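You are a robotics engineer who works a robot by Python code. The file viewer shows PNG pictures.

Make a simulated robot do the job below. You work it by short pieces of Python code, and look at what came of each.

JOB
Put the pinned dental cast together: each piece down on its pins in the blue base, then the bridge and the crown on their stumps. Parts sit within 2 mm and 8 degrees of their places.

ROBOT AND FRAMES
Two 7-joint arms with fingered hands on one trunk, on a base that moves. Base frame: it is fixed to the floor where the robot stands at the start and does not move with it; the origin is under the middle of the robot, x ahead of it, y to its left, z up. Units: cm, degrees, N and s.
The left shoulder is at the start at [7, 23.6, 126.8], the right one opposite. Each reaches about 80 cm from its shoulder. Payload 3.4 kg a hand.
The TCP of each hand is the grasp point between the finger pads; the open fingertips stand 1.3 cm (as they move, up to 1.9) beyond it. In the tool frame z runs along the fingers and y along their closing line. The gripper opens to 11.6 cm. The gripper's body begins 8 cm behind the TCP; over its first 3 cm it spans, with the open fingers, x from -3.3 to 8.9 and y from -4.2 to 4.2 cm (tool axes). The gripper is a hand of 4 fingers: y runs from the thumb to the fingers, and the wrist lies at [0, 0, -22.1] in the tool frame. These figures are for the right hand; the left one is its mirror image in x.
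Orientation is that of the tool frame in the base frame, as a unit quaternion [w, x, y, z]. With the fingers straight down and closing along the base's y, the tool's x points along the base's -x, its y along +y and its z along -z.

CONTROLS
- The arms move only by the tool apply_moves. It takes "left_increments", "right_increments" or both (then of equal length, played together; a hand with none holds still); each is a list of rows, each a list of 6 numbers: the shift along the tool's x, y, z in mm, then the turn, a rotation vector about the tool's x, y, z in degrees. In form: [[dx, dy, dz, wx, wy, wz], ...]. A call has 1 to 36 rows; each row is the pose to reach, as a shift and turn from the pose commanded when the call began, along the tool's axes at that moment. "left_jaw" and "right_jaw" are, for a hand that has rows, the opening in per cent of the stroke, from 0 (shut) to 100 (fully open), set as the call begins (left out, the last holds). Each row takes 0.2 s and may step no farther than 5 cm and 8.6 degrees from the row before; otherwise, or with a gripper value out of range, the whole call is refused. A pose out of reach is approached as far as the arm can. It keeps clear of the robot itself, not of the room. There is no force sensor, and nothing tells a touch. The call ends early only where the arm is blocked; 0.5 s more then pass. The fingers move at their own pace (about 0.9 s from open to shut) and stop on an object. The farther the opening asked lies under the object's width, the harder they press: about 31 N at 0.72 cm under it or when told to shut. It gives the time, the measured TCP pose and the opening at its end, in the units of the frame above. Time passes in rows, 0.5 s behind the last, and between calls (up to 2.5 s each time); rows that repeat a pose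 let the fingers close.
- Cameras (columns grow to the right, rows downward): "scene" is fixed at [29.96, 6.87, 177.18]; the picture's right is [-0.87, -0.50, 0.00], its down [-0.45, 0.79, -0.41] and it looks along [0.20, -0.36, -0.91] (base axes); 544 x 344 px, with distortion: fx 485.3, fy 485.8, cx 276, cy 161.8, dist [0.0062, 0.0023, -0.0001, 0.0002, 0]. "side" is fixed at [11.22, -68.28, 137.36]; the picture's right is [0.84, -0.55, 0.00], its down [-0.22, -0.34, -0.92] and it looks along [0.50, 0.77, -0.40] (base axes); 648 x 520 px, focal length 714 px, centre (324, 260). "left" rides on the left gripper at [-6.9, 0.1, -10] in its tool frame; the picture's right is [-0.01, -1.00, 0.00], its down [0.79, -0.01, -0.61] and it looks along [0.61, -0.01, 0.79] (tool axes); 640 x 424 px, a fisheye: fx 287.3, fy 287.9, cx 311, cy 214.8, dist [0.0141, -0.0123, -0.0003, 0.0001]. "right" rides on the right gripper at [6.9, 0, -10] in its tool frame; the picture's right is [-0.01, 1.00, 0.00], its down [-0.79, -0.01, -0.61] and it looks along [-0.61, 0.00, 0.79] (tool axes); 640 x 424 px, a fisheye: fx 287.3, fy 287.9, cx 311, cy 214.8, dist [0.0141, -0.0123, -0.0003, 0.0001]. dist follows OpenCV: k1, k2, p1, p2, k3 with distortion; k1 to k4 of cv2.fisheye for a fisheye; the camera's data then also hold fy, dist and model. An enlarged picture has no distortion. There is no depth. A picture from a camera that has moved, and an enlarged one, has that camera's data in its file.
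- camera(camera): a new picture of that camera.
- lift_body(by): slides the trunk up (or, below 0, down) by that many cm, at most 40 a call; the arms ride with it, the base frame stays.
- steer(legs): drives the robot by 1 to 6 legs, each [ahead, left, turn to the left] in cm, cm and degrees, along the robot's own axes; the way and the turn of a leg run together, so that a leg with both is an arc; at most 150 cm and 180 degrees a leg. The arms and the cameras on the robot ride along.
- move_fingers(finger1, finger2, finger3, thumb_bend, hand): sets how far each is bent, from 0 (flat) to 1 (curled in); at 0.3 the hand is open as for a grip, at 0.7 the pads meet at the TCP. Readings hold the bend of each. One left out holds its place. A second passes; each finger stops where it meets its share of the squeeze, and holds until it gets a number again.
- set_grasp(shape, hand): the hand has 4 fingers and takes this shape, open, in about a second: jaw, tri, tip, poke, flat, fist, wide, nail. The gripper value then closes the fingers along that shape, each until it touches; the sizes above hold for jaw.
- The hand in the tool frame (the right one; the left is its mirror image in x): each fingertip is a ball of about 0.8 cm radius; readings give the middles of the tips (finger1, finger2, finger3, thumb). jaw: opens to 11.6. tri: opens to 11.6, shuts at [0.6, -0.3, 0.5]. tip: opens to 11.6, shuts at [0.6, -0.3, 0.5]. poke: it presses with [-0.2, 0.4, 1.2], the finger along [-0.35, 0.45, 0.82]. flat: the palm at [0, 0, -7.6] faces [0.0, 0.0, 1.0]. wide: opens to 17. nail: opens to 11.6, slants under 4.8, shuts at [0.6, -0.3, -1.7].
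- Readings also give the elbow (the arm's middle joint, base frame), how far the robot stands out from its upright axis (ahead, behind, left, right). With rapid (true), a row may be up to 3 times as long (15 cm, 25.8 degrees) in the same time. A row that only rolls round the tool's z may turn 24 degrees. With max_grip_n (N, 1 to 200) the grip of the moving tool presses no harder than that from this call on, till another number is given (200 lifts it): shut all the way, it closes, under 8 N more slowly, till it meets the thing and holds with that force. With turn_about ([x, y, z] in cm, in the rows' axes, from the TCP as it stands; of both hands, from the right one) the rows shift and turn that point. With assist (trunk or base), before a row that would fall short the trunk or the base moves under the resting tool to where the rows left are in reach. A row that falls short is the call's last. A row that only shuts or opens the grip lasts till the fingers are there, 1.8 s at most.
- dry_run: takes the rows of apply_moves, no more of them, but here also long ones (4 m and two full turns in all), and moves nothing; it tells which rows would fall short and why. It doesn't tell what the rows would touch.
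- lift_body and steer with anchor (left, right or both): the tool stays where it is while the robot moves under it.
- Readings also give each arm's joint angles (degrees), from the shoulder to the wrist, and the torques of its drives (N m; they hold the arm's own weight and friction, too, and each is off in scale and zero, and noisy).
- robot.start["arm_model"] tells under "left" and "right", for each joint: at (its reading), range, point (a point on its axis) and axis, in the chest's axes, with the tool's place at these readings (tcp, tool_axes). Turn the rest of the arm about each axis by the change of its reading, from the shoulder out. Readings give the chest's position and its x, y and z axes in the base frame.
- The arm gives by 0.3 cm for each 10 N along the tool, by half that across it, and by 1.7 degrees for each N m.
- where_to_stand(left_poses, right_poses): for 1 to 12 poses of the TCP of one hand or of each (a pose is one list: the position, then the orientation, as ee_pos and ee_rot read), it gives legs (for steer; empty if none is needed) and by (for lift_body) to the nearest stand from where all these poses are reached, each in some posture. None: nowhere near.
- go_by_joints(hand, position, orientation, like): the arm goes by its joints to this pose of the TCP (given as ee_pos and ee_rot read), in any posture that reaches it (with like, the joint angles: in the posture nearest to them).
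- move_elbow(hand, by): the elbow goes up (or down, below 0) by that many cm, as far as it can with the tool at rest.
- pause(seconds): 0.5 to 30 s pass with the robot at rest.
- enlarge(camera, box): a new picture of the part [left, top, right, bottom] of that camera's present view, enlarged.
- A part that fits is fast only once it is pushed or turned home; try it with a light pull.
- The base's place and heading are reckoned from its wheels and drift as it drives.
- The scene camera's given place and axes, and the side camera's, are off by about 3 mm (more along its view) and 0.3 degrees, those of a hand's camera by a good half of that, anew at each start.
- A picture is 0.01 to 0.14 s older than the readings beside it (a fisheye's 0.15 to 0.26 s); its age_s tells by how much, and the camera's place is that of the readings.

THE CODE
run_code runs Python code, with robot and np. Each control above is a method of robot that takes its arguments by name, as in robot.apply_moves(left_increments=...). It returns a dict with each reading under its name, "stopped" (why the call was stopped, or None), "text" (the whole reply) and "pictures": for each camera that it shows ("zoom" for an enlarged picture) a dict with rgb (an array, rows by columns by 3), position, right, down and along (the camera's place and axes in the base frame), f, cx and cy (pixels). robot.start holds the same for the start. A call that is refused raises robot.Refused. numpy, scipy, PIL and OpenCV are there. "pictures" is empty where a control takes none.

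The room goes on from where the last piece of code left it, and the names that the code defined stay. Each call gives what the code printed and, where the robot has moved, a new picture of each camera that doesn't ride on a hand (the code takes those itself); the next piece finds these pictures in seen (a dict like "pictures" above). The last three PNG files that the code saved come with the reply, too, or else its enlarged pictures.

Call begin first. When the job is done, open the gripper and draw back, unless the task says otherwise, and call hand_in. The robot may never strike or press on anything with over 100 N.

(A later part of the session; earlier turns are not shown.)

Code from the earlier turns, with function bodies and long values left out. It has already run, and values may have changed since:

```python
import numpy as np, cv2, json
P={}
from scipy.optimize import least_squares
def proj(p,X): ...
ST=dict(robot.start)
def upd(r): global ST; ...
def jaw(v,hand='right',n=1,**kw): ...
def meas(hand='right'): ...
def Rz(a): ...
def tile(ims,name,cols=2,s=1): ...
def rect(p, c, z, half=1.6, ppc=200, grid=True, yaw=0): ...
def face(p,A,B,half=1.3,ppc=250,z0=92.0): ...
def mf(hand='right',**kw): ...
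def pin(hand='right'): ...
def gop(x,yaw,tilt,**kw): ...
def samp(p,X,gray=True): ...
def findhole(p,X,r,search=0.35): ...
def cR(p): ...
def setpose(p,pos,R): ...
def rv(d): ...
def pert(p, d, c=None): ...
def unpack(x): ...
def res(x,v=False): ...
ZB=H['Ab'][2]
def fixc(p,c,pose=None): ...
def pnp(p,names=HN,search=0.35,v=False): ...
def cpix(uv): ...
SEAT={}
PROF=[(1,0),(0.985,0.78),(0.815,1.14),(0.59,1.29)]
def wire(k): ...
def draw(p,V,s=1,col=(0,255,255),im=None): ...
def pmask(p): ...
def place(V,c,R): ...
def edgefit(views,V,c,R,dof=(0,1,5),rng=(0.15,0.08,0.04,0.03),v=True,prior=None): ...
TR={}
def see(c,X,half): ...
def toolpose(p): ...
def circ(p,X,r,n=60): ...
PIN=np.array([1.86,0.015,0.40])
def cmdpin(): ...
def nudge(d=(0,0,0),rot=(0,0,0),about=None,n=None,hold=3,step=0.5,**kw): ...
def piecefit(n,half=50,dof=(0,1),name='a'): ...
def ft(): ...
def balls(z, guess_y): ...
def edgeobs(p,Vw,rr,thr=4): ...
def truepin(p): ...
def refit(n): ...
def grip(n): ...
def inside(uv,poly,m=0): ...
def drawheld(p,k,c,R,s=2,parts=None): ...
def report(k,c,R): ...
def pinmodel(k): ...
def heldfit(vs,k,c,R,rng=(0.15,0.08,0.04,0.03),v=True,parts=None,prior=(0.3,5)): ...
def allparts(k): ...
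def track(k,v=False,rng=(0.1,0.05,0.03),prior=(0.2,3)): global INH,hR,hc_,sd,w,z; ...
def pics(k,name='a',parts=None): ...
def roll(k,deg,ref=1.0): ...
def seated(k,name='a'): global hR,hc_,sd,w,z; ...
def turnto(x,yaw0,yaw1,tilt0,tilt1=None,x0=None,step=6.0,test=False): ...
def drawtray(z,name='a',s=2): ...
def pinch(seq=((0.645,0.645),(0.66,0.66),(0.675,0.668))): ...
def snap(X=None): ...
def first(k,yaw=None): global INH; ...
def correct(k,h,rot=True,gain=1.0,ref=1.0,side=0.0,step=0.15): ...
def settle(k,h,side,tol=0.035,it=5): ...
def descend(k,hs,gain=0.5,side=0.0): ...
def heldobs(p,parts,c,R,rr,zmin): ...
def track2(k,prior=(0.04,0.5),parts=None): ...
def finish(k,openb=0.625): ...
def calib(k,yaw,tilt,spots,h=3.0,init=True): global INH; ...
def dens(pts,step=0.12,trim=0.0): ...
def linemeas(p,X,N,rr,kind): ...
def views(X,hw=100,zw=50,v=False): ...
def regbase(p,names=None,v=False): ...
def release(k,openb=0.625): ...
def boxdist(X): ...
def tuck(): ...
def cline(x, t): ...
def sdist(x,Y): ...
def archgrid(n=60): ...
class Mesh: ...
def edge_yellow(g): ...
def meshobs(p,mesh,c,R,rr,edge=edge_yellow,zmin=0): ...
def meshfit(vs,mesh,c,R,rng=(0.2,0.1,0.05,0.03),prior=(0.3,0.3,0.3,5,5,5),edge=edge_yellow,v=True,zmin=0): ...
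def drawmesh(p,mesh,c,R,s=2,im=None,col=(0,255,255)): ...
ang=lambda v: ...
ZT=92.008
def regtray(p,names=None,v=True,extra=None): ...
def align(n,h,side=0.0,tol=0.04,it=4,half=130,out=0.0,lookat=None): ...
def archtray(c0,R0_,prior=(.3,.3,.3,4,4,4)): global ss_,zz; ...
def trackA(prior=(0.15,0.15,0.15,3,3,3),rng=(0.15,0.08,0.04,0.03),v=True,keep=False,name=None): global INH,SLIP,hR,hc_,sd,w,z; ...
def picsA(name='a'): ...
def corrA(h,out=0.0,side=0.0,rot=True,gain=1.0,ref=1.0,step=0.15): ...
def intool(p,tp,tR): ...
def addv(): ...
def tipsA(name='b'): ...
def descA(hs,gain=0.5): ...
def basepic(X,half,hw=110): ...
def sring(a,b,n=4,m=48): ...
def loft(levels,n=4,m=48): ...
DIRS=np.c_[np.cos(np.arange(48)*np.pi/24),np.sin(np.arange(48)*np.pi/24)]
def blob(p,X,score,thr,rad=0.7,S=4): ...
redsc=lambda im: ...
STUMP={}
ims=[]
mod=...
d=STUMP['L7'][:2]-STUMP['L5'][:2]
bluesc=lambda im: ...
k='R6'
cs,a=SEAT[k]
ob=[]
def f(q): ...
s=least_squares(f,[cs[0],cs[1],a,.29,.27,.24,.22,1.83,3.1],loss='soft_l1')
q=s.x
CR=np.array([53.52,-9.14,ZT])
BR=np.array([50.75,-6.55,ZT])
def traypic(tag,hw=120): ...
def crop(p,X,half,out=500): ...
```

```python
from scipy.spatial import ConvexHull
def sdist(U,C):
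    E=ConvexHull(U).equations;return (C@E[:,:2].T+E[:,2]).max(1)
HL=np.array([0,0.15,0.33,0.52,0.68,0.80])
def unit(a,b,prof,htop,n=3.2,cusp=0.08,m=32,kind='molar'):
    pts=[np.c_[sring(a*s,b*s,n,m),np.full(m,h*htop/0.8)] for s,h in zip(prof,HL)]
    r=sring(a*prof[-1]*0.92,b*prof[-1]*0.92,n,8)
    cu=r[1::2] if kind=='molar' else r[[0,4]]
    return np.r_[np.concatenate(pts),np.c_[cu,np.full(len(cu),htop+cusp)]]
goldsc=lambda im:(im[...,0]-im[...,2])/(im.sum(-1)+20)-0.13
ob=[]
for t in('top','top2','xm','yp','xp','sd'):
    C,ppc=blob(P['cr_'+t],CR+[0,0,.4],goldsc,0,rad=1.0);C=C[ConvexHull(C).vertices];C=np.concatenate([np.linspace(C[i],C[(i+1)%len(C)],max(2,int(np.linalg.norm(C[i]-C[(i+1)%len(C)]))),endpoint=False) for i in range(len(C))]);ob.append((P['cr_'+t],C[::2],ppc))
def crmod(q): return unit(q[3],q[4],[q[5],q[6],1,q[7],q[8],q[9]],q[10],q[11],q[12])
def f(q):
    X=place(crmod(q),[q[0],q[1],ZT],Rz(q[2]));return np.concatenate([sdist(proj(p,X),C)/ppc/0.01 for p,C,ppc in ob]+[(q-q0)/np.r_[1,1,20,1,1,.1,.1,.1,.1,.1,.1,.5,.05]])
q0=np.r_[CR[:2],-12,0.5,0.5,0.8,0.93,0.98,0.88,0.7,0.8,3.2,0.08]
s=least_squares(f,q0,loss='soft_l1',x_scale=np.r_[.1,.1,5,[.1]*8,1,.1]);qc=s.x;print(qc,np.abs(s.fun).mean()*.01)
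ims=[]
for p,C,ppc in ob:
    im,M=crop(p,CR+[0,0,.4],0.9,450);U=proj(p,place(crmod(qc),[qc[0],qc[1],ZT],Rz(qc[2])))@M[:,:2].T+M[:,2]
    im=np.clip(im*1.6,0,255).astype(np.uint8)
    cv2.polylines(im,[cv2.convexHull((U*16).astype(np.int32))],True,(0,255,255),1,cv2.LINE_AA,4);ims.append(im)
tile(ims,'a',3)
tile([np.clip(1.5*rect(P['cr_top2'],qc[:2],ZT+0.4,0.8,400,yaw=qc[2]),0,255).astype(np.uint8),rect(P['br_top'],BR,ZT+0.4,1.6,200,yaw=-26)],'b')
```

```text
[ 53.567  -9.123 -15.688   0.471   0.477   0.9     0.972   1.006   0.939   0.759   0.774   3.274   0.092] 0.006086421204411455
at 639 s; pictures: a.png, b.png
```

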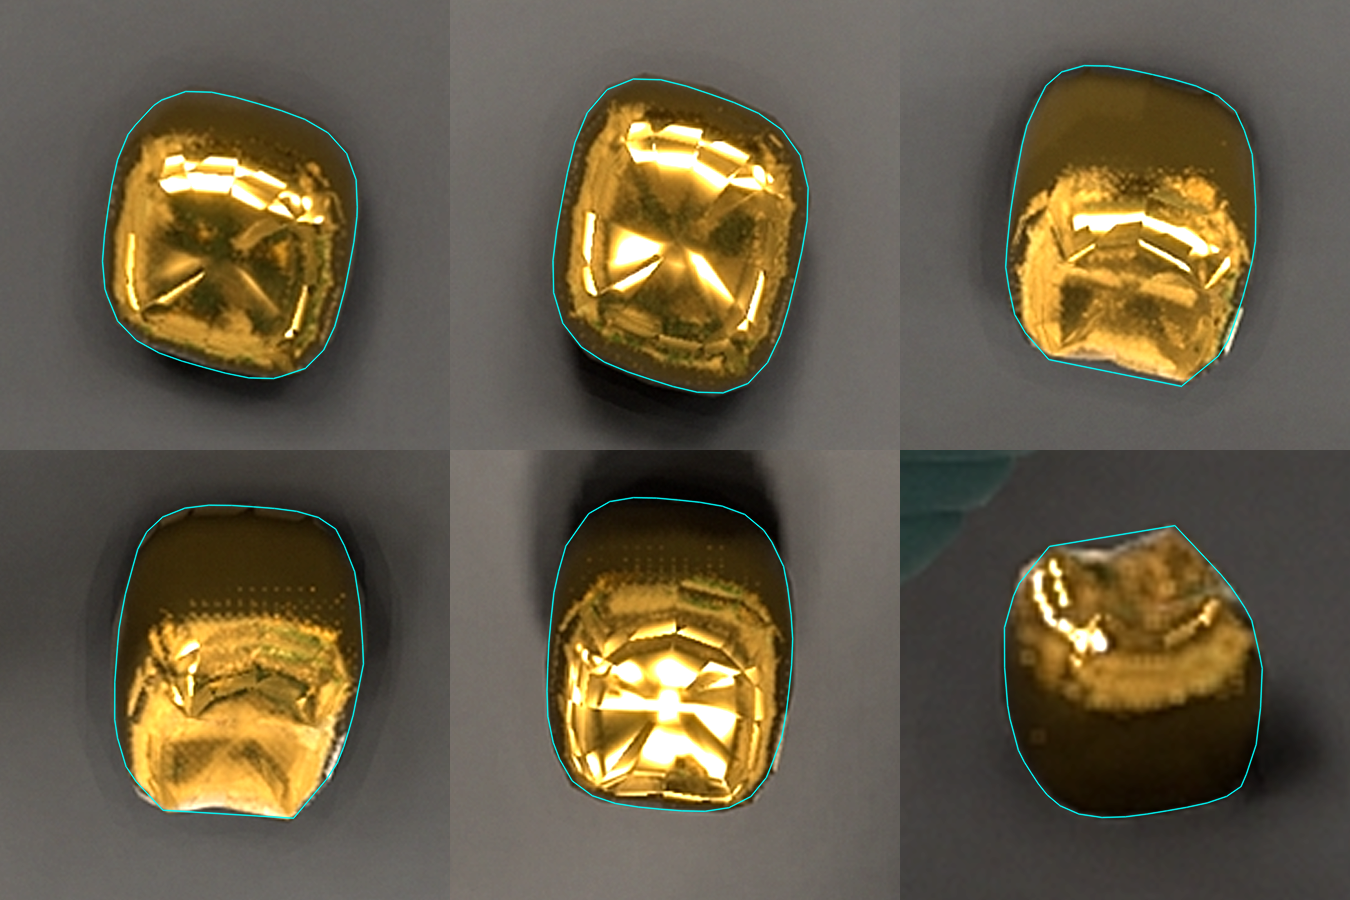

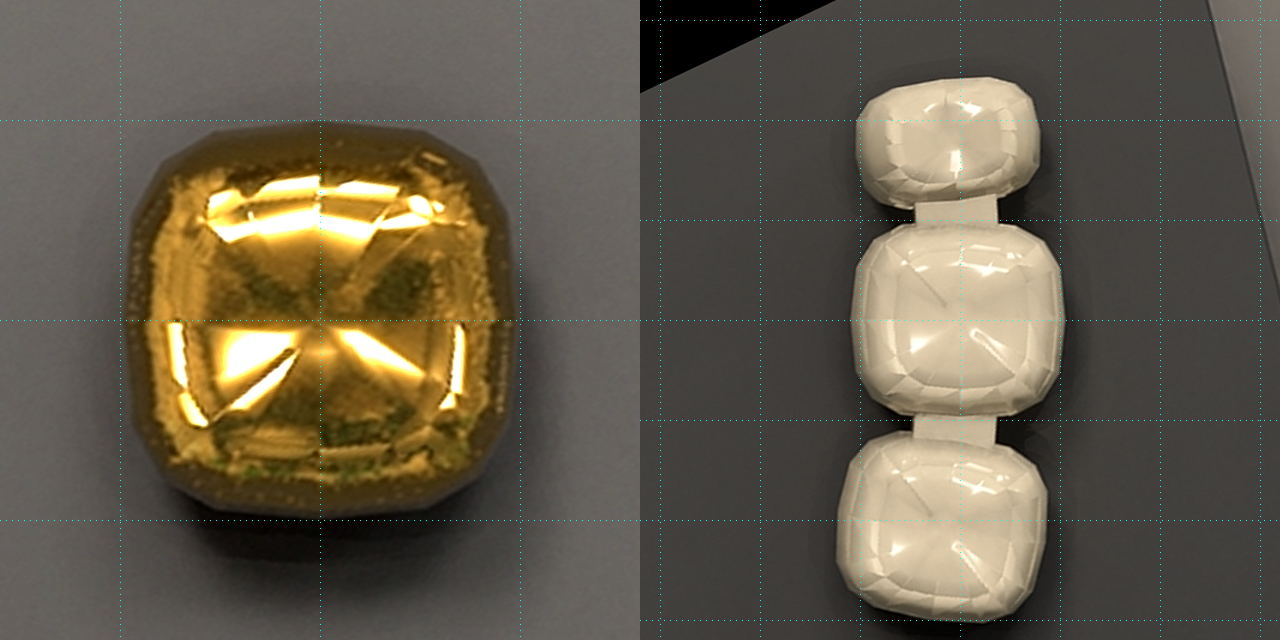

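```python
whitesc=lambda im:np.minimum((im[...,0]-im[...,2])/(im.sum(-1)+20)-0.035,0.17-(im[...,0]-im[...,2])/(im.sum(-1)+20))*(im.sum(-1)>90)-1e-6+((im[...,2]>190)*1.0)
ob=[]
for t in('top','xm','yp','sd'):
    C,ppc=blob(P['br_'+t],BR+[0,0,.4],whitesc,0,rad=1.9,S=3);ob.append((P['br_'+t],C[::6],ppc))
def box(c,h,R=np.eye(3)): return np.array([[i,j,k] for i in(-1,1) for j in(-1,1) for k in(-1,1)])*h@R.T+c
def brparts(q):
    # q: per unit x,y,yaw,a,b,htop (18); profile (5); n, cusp; connector half width, z0, z1
    L=[];pr=[q[18],q[19],1,q[20],q[21],q[22]]
    for i in range(3):
        u=q[6*i:6*i+6];L.append(place(unit(u[3],u[4],pr,u[5],q[23],q[24],kind='pm' if i==0 else 'molar') if i else (unit(u[4],u[3],pr,u[5],q[23],q[24],kind='pm')@Rz(90).T),[u[0],u[1],0],Rz(u[2])))
    for i in range(2):
        a_,b_=q[6*i:6*i+2],q[6*i+6:6*i+8];d=b_-a_;L.append(box(np.r_[(a_+b_)/2,(q[26]+q[27])/2],[np.linalg.norm(d)/2-0.2,q[25],(q[27]-q[26])/2],Rz(np.degrees(np.arctan2(d[1],d[0])))))
    return L
def w2(x,y): return (BR+Rz(-26)@[x,y,0])[:2]
q0=np.r_[w2(-0.87,-0.06),-19,0.31,0.46,0.78,w2(0,-0.01),-26,0.47,0.52,0.78,w2(1.03,-0.09),-34,0.47,0.52,0.78,0.9,0.97,1.0,0.94,0.76,3.27,0.09,0.2,0.3,0.65]
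sg=np.r_[[1,1,20,1,1,.2]*3,[.05]*5,.3,.03,.03,.1,.1]
def f(q):
    L=[X+[0,0,ZT] for X in brparts(q)];return np.concatenate([np.min([sdist(proj(p,X),C) for X in L],0)/ppc/0.01 for p,C,ppc in ob]+[(q-q0)/sg])
s=least_squares(f,q0,loss='cauchy',x_scale=sg.clip(0,5)*0+np.r_[[.1,.1,5,.1,.1,.1]*3,[.1]*5,1,.1,.1,.1,.1]);qb=s.x;print(qb[:18].reshape(3,6),qb[18:],np.median(np.abs(s.fun))*.01)
d=qb[12:14]-qb[0:2];print('span',np.linalg.norm(d),np.degrees(np.arctan2(d[1],d[0])))
ims=[]
for p,C,ppc in ob:
    im,M=crop(p,BR+[0,0,.4],1.8,600)
    for X in brparts(qb):
        U=proj(p,X+[0,0,ZT])@M[:,:2].T+M[:,2];cv2.polylines(im,[cv2.convexHull((U*16).astype(np.int32))],True,(0,255,255),1,cv2.LINE_AA,4)
    for u in C@M[:,:2].T+M[:,2]: cv2.circle(im,tuple(u.round().astype(int)),1,(255,0,0),-1)
    ims.append(im)
tile(ims,'a',2)
```

```text
[[ 49.925  -6.23  -18.605   0.311   0.453   0.793]
 [ 50.74   -6.577 -26.212   0.495   0.51    0.815]
 [ 51.625  -7.09  -33.657   0.459   0.508   0.784]] [0.847 0.966 1.037 0.964 0.731 3.393 0.089 0.234 0.382 0.623] 0.009055748614872053
span 1.9049483029399028 -26.832385511773168
at 639 s; pictures: a.png
```

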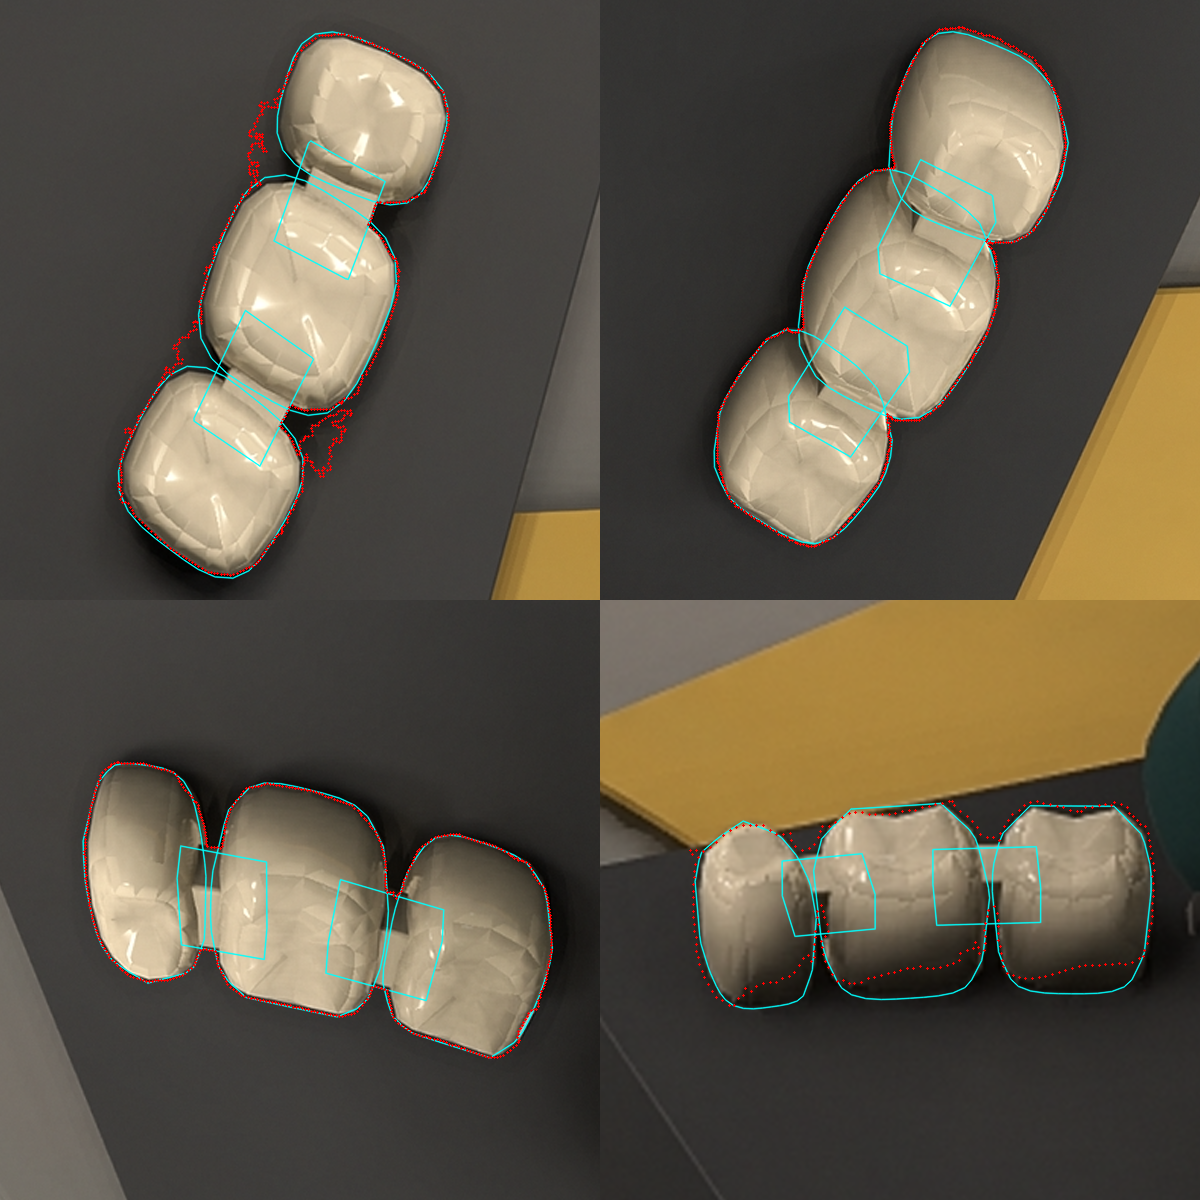

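```python
turnto([57.0,-11.0,99.5],-190,-125,20,0)
upd(robot.set_grasp(shape='nail',hand='right'));print(ST['right_fingertips'],ST['right_grip_width'])
ims=[];NT={}
for j in(40,30,24,18,12,8,0):
    jaw(j,n=4,max_grip_n=5);upd(robot.pause(seconds=0.5));NT[j]=np.array(ST['right_fingertips']);print(j,ST['right_grip_width'],ST['right_fingertips'],ST['right_bend'])
    if j in(24,12,0):
        tp,tR=meas();P['nail%d'%j]=see('side',tp+tR@[0,0,-1.7],54);P['nailo%d'%j]=see('right',tp+tR@[1.9,0,-1.5],70);P['nailtp%d'%j]=(tp,tR,NT[j])
tile([P[n%j] for n in('nail%d','nailo%d') for j in(24,12,0)],'a',3)
```

```text
at [ 57.178 -10.877  99.578] [80.8, 48.8, -91.5, 100.4, 82.1, -82.9, 87.2] [35.03, -34.28, 126.23]
[[1.92, 6.56, 0.52], [-1.87, 6.54, 0.45], [-1.91, -6.65, 0.44], [1.82, -6.61, 0.45]] 11.49
40 4.7 [[1.91, 2.77, -1.4], [-1.9, 2.75, -1.34], [-1.92, -2.83, -1.35], [1.96, -2.77, -1.43]] [0.58, 0.59, 0.58, 0.48]
30 3.54 [[1.93, 2.47, -1.62], [-1.88, 2.56, -1.75], [-1.9, -2.48, -1.74], [1.84, -2.49, -1.67]] [0.62, 0.62, 0.61, 0.48]
24 2.79 [[1.97, 2.28, -1.71], [-1.88, 2.15, -1.74], [-1.94, -2.17, -1.68], [1.84, -2.16, -1.74]] [0.64, 0.65, 0.64, 0.48]
18 2.0 [[1.87, 1.83, -1.6], [-1.91, 1.83, -1.72], [-1.88, -1.85, -1.69], [1.83, -1.82, -1.7]] [0.68, 0.68, 0.68, 0.48]
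12 1.3 [[1.91, 1.56, -1.8], [-1.93, 1.55, -1.67], [-1.94, -1.51, -1.69], [1.81, -1.45, -1.68]] [0.71, 0.71, 0.71, 0.48]
8 0.95 [[1.86, 1.3, -1.81], [-1.86, 1.36, -1.64], [-1.89, -1.18, -1.71], [1.93, -1.34, -1.76]] [0.72, 0.72, 0.72, 0.48]
0 0.01 [[1.92, 0.57, -1.74], [-1.94, 0.58, -1.68], [-1.85, -0.6, -1.73], [1.87, -0.57, -1.81]] [0.76, 0.76, 0.76, 0.55]
at 657 s; pictures: scene, side, a.png
```

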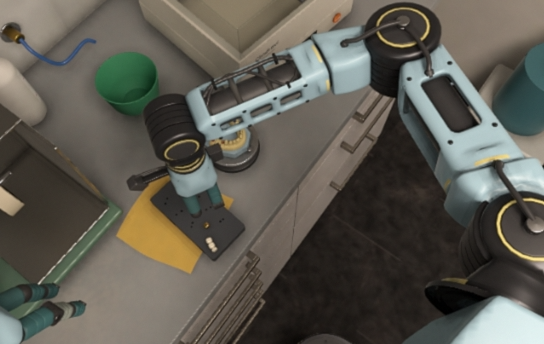

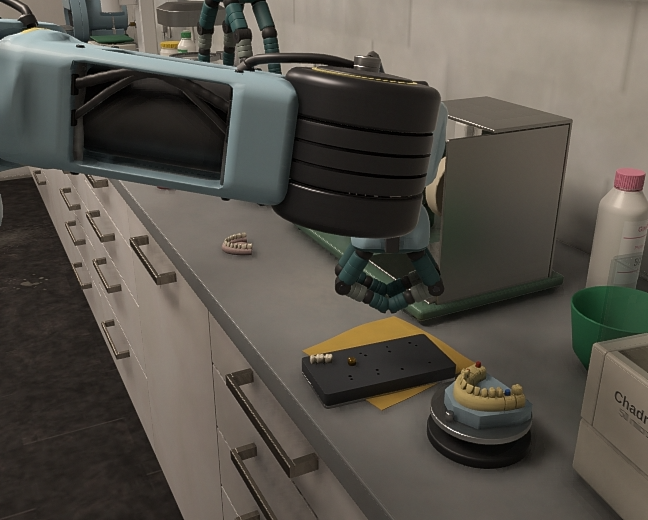

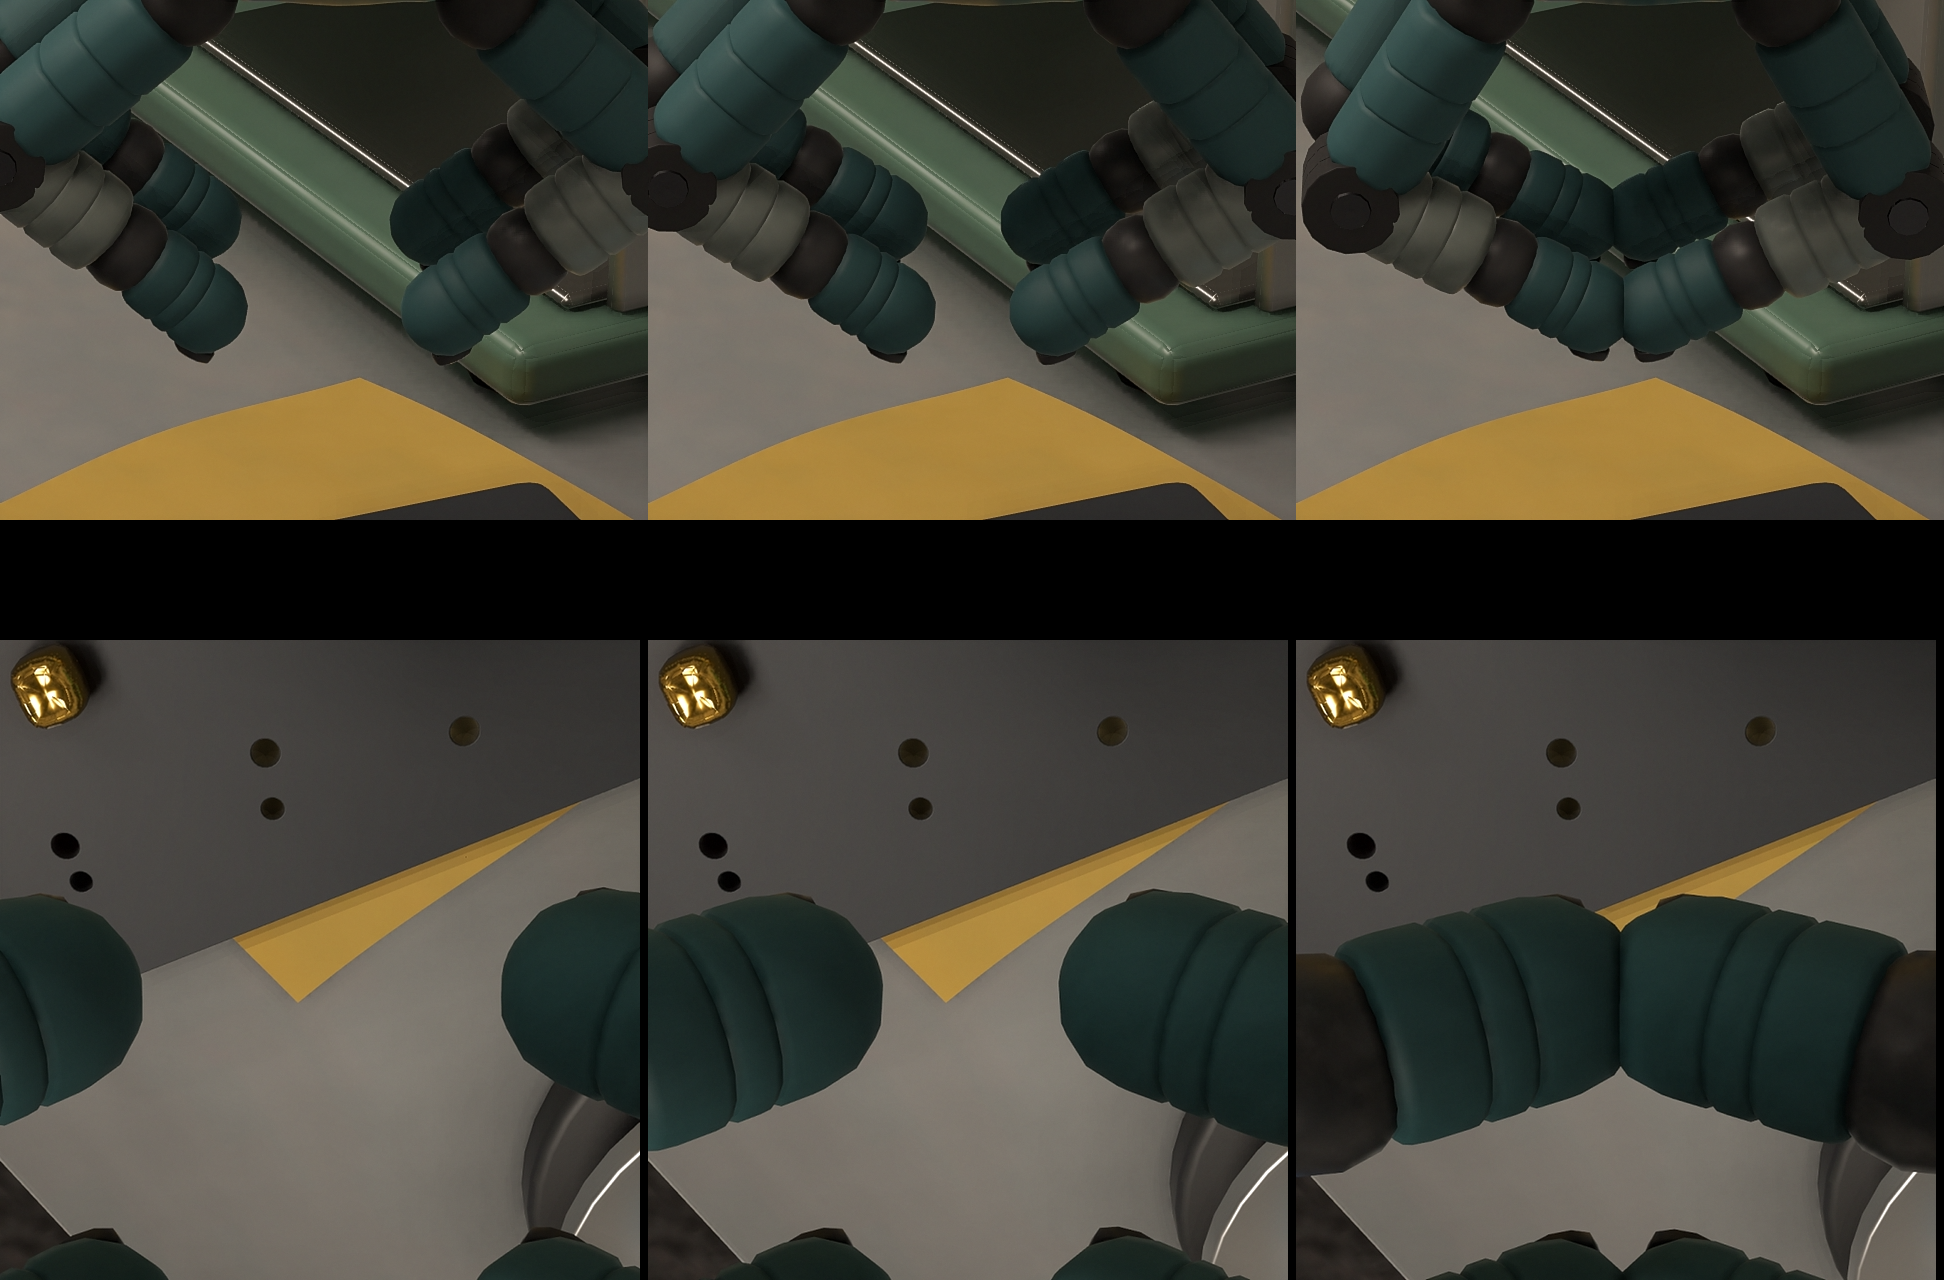

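```python
print(PROF)
PIN_jaw=PIN.copy();PIN=np.array([1.89,0.01,-1.72])
jaw(19,n=4,max_grip_n=5)
dB=qb[12:14]-qb[0:2];aB=np.degrees(np.arctan2(dB[1],dB[0]));cB=np.r_[(qb[12:14]+qb[0:2])/2,ZT]
BP=[(X+[0,0,ZT]-cB)@Rz(aB) for X in brparts(qb)]   # bridge frame: origin midway between the sockets, bottom level
pB=Rz(aB).T@(np.r_[qb[6:8],ZT]-cB);print('pontic',pB,aB,cB)
TR['bridge']=(np.r_[qb[6:8],ZT],aB)
x0=cmdpin();print(x0)
turnto([53.0,-8.0,97.5],-125,aB,0,18)
gop(np.r_[qb[6:8],ZT+2.6],aB,18,step=0.6,hold=3)
def trayz(X,half=54,hw=150,v=False):
    w=regtray(see('right',np.array([54.0,-9.0,ZT]),hw),v=v);return setpose(see('right',X,half),w['position'],cR(w)),w
upd(robot.pause(seconds=1));z,w=trayz(TR['bridge'][0]+[0,0,.5],90,v=True);print(Rz(aB).T@(truepin(z)-TR['bridge'][0]));ft()
def drawparts(p,parts,c,R,X,half,out=700,col=(0,255,255),gain=1):
    im,M=crop(p,X,half,out);im=np.clip(im*float(gain),0,255).astype(np.uint8)
    for Y in parts:
        U=proj(p,place(Y,c,R))@M[:,:2].T+M[:,2];cv2.polylines(im,[cv2.convexHull((U*16).astype(np.int32))],True,col,1,cv2.LINE_AA,4)
    return im
tile([w,drawparts(z,BP[:3],cB,Rz(aB),cB+[0,0,.4],2.6,640)],'a')
```

```text
[(np.float64(1.0077654506708884), 0), (np.float64(0.9877808562072137), np.float64(0.8208883132867947)), (np.float64(0.8284036420331125), np.float64(1.1763153582626784)), (np.float64(0.5979601030534365), np.float64(1.3164574421280617))]
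pontic [-0.068  0.058  0.   ] -26.832385511773168 [50.775 -6.66  92.008]
[ 57.013 -10.973 101.62 ]
at [52.927 -8.031 97.474] [85.5, 43.4, -106.8, 112.6, 60.6, -76.2, 13.2] [36.32, -32.43, 127.06]
right at [52.81 -7.67 93.46] err [-0.004 -0.033 -0.096] [ 0.163 -0.015 -0.063] q [81.7, 41.2, -108.5, 113.9, 55.7, -75.7, 18.6]
regtray 5 0.044 [-0.001  0.118  0.034  0.075 -0.027  0.073]
[-0.033  0.078  2.54 ]
tips [1.9, 1.91, -1.72] [1.88, -1.95, -1.64] pin [50.747 -6.611 94.514] err [ 0.007 -0.034 -0.094] tq [10.57, 0.11, 4.86, 0.81, -0.2, -0.11, -0.04]
at 666 s; pictures: scene, side, a.png
```

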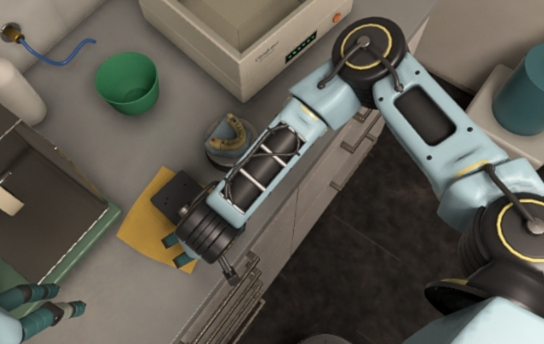

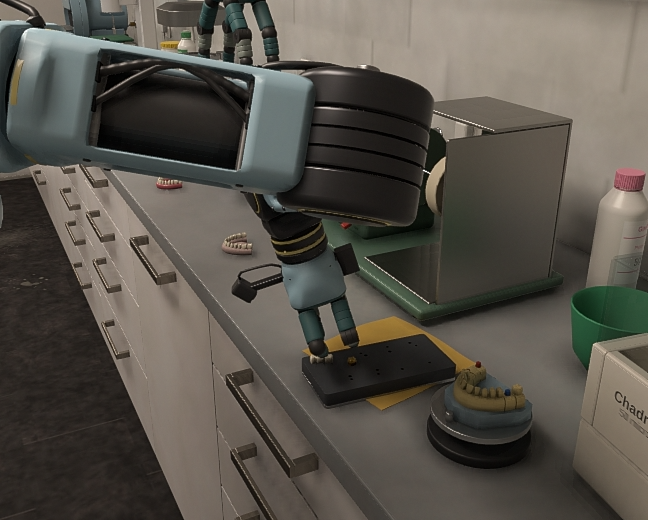

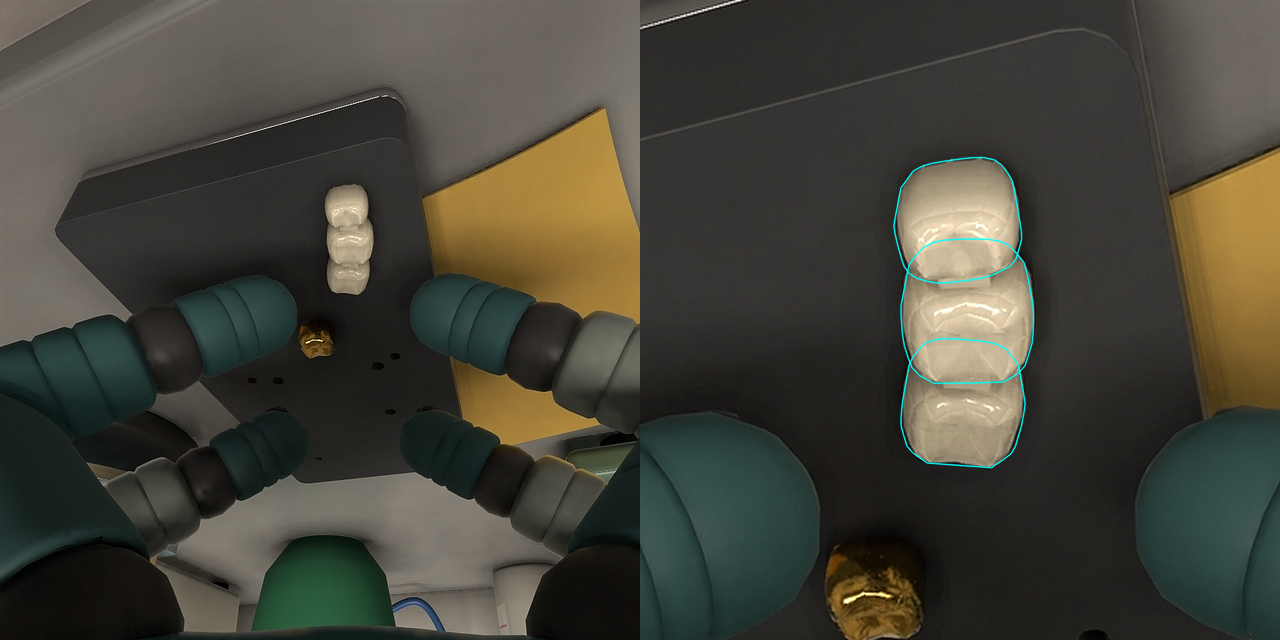

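```python
def al2(n,h,out=0.0,side=0.0,tol=0.035,it=4,gain=0.7):
    global z,w
    c,a=TR[n]
    for k in range(it):
        upd(robot.pause(seconds=0.8));z,w=trayz(c+[0,0,.5],70);d=Rz(a).T@(truepin(z)-c)
        print('pinch in part frame',d,'read h',round(pin()[2]-c[2],2),'cmd',round(cmdpin()[2]-c[2],2),'tq',ST['right_joint torques'][2],ST['right_joint torques'][5],'tipz',[t[2] for t in ST['right_fingertips']]);e=np.array([out,side,h])-d
        if np.abs(e).max()<tol or k==it-1: break
        nudge(Rz(a)@e*(1 if k==0 else gain),step=0.3)
    return d
al2('bridge',1.2)
Z0=z
for i in range(4):
    nudge((0,0,-0.08));d=al2('bridge',0,it=1)
    if ST['right_joint torques'][2]<4.3: break
sd=see('side',cB+[1,-0.5,.5],54)
tile([z,sd],'a',s=1.3)
```

```text
pinch in part frame [-0.033  0.082  2.543] read h 2.51 cmd 2.6 tq 4.88 -0.1 tipz [-1.72, -1.73, -1.72, -1.64]
pinch in part frame [0.005 0.003 1.176] read h 1.24 cmd 1.26 tq 4.81 -0.11 tipz [-1.72, -1.73, -1.72, -1.64]
regtray 2 0.034 [-0.083  0.071 -0.124  0.003  0.023 -0.   ]
pinch in part frame [0.009 0.013 1.092] read h 1.22 cmd 1.18 tq 4.81 -0.13 tipz [-1.72, -1.73, -1.72, -1.64]
pinch in part frame [0.091 0.05  0.95 ] read h 0.93 cmd 1.1 tq 4.93 -0.19 tipz [-1.72, -1.73, -1.72, -1.64]
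pinch in part frame [0.056 0.012 0.914] read h 0.88 cmd 1.02 tq 4.75 -0.11 tipz [-1.72, -1.73, -1.72, -1.8]
pinch in part frame [-0.009  0.063  0.977] read h 0.98 cmd 0.94 tq 4.39 0.07 tipz [-1.72, -1.73, -1.72, -1.7]
at 676 s; pictures: scene, side, a.png
```

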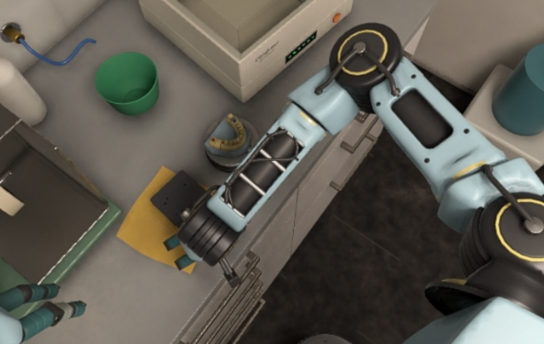

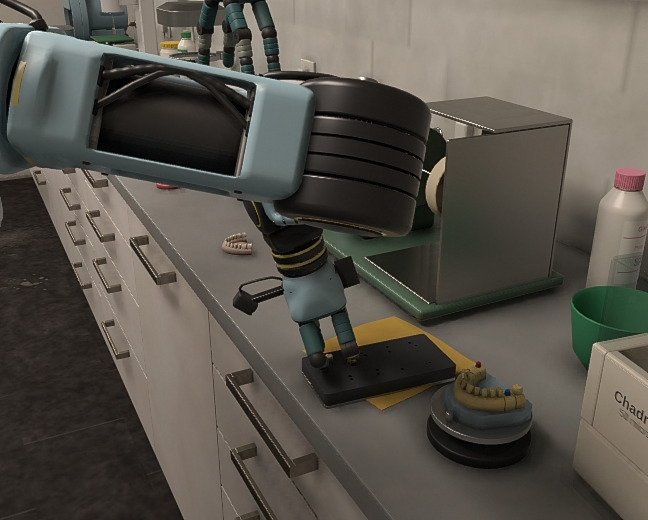

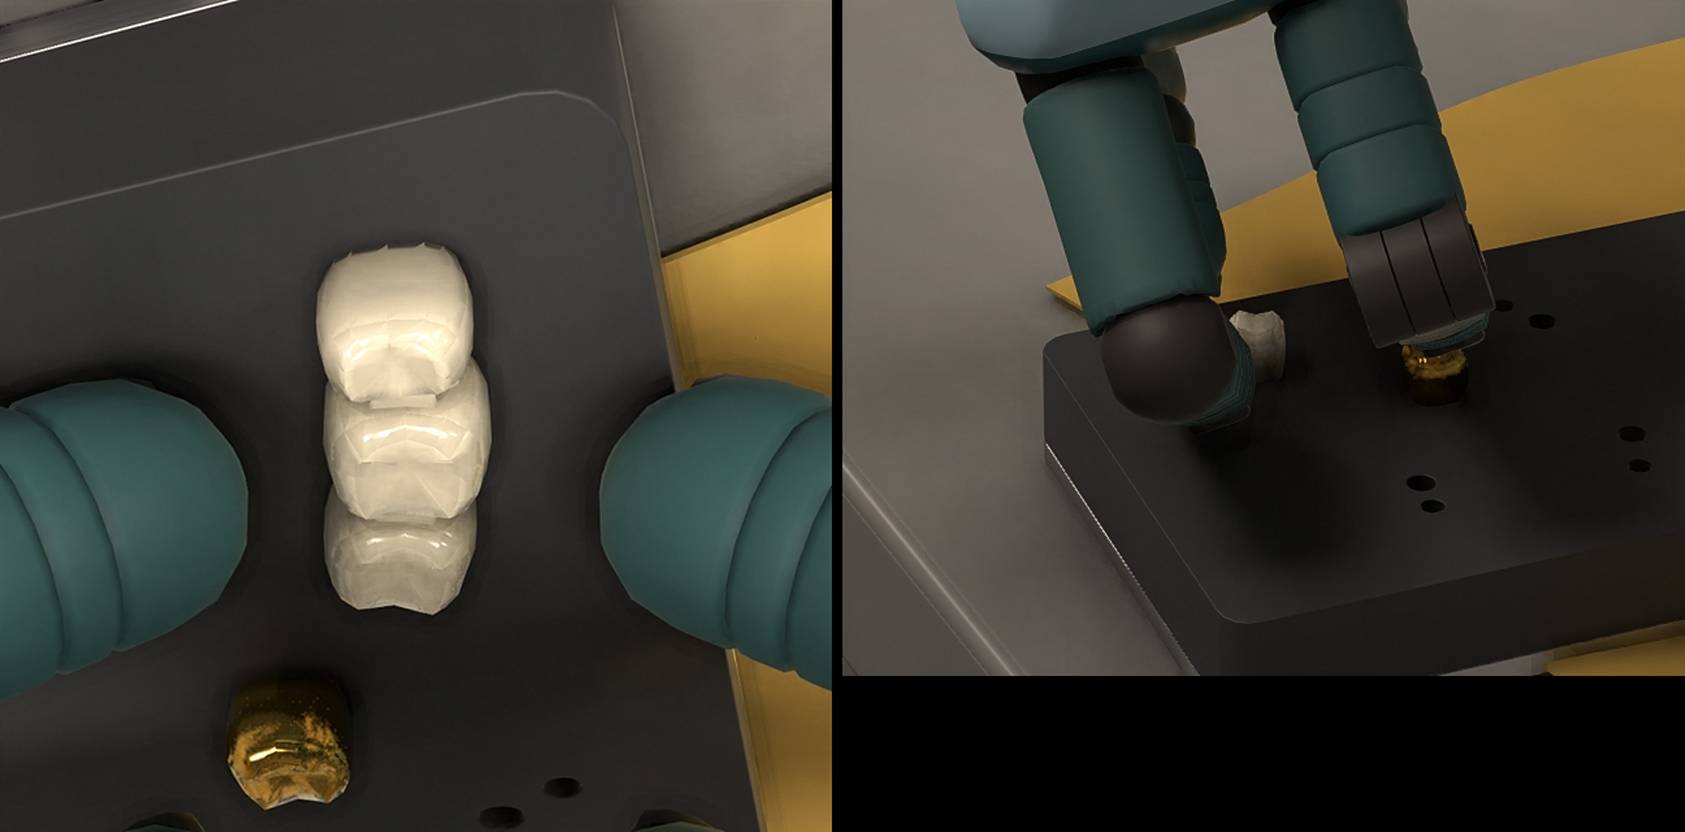

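```python
def gapmid(p):
    tp,tR=toolpose(p);ys=np.arange(-2.2,2.2,0.005);best=[]
    im=cv2.GaussianBlur(p['rgb'].astype(np.float32),(0,0),0.7)
    U=proj(p,tp+(np.c_[0*ys+PIN[0],ys,0*ys+PIN[2]])@tR.T).astype(np.float32);g=cv2.remap(im,U[None,:,0],U[None,:,1],cv2.INTER_LINEAR)[0]
    t=(g[:,1]-g[:,0])/(g.sum(1)+10)>0.05;i0=len(ys)//2
    l=ys[:i0][t[:i0]].max();r=ys[i0:][t[i0:]].min();return l,r,(l+r)/2
print(gapmid(z),gapmid(Z0))
nudge((0,0,0.2));PIN[1]=gapmid(Z0)[2];print(PIN)
al2('bridge',1.12,tol=0.03,it=5)
```

```text
(np.float64(-1.0250000000000252), np.float64(1.1399999999999286), np.float64(0.0574999999999517)) (np.float64(-1.130000000000023), np.float64(1.1399999999999286), np.float64(0.00499999999995282))
[ 1.89   0.005 -1.72 ]
pinch in part frame [-0.042  0.065  1.036] read h 1.11 cmd 1.14 tq 4.78 -0.09 tipz [-1.72, -1.73, -1.72, -1.74]
pinch in part frame [ 0.077 -0.016  1.071] read h 1.08 cmd 1.22 tq 4.78 -0.1 tipz [-1.72, -1.73, -1.72, -1.74]
pinch in part frame [ 0.037 -0.012  1.112] read h 1.13 cmd 1.26 tq 4.78 -0.12 tipz [-1.72, -1.73, -1.72, -1.74]
pinch in part frame [ 0.002 -0.002  1.151] read h 1.18 cmd 1.26 tq 4.78 -0.11 tipz [-1.72, -1.73, -1.72, -1.74]
pinch in part frame [ 0.006 -0.001  1.152] read h 1.18 cmd 1.24 tq 4.8 -0.12 tipz [-1.72, -1.73, -1.72, -1.74]
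at 685 s; pictures: scene, side, 1169_zoom.png, 1172_zoom.png, 1173_zoom.png
```

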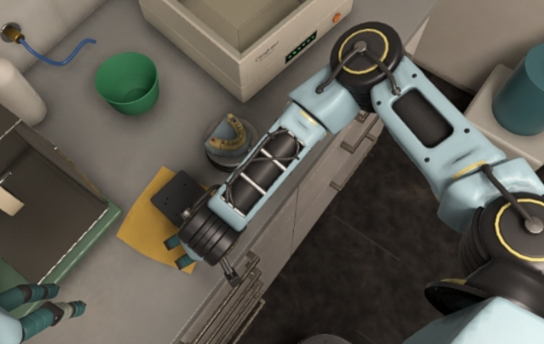

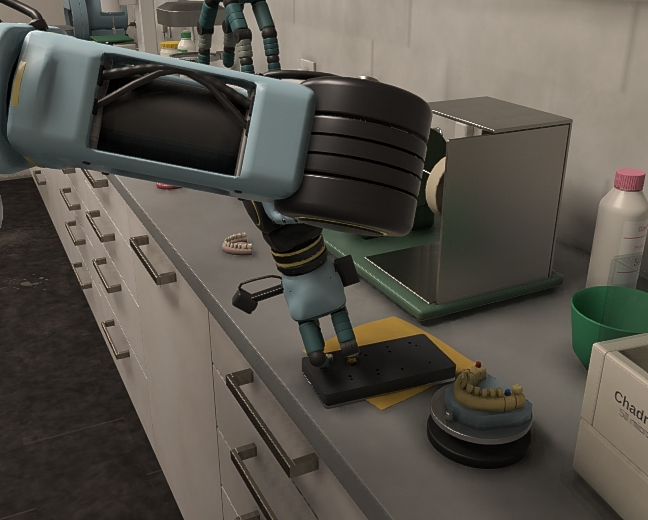

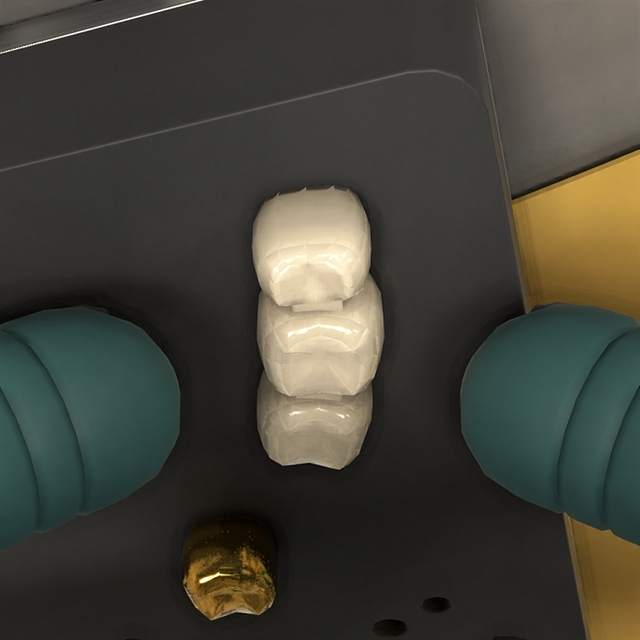

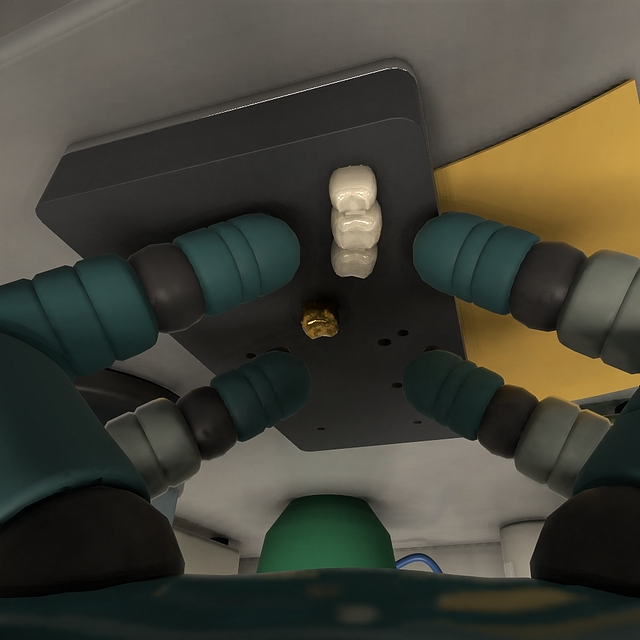

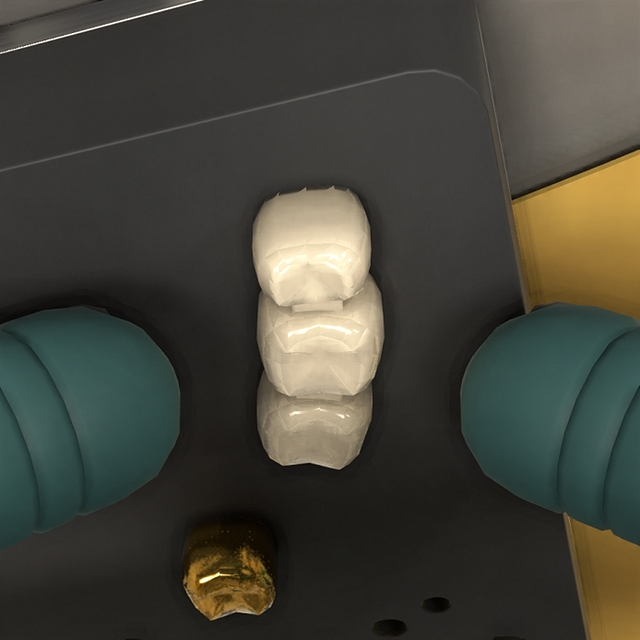

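```python
nudge((0,0,-0.25));d=al2('bridge',0,it=1);print(gapmid(z))
if d[2]>1.02: nudge((0,0,-0.08));d=al2('bridge',0,it=1);print(gapmid(z))
Z1=z
jaw(0,n=6,max_grip_n=5);upd(robot.pause(seconds=0.8));print(ST['right_grip_width'],ST['right_fingertips'],ST['right_bend'])
d=al2('bridge',0,it=1);sd=see('side',cB+[1,-0.5,.5],54)
tile([Z1,drawparts(z,BP[:3],cB,Rz(aB),cB+[0,0,.4],2.0,640),sd],'a',3)
```

```text
pinch in part frame [-0.071 -0.004  0.95 ] read h 0.99 cmd 0.99 tq 4.31 0.01 tipz [-1.72, -1.73, -1.72, -1.74]
(np.float64(-1.1000000000000236), np.float64(1.1399999999999286), np.float64(0.0199999999999525))
0.0 [[1.89, 1.47, -1.75], [-1.86, 0.56, -1.81], [-1.86, -0.59, -1.82], [1.83, -0.37, -1.91]] [0.71, 0.76, 0.76, 0.56]
pinch in part frame [-0.127  0.166  0.969] read h 0.98 cmd 0.99 tq 4.43 -0.13 tipz [-1.75, -1.81, -1.82, -1.91]
at 690 s; pictures: scene, side, a.png
```

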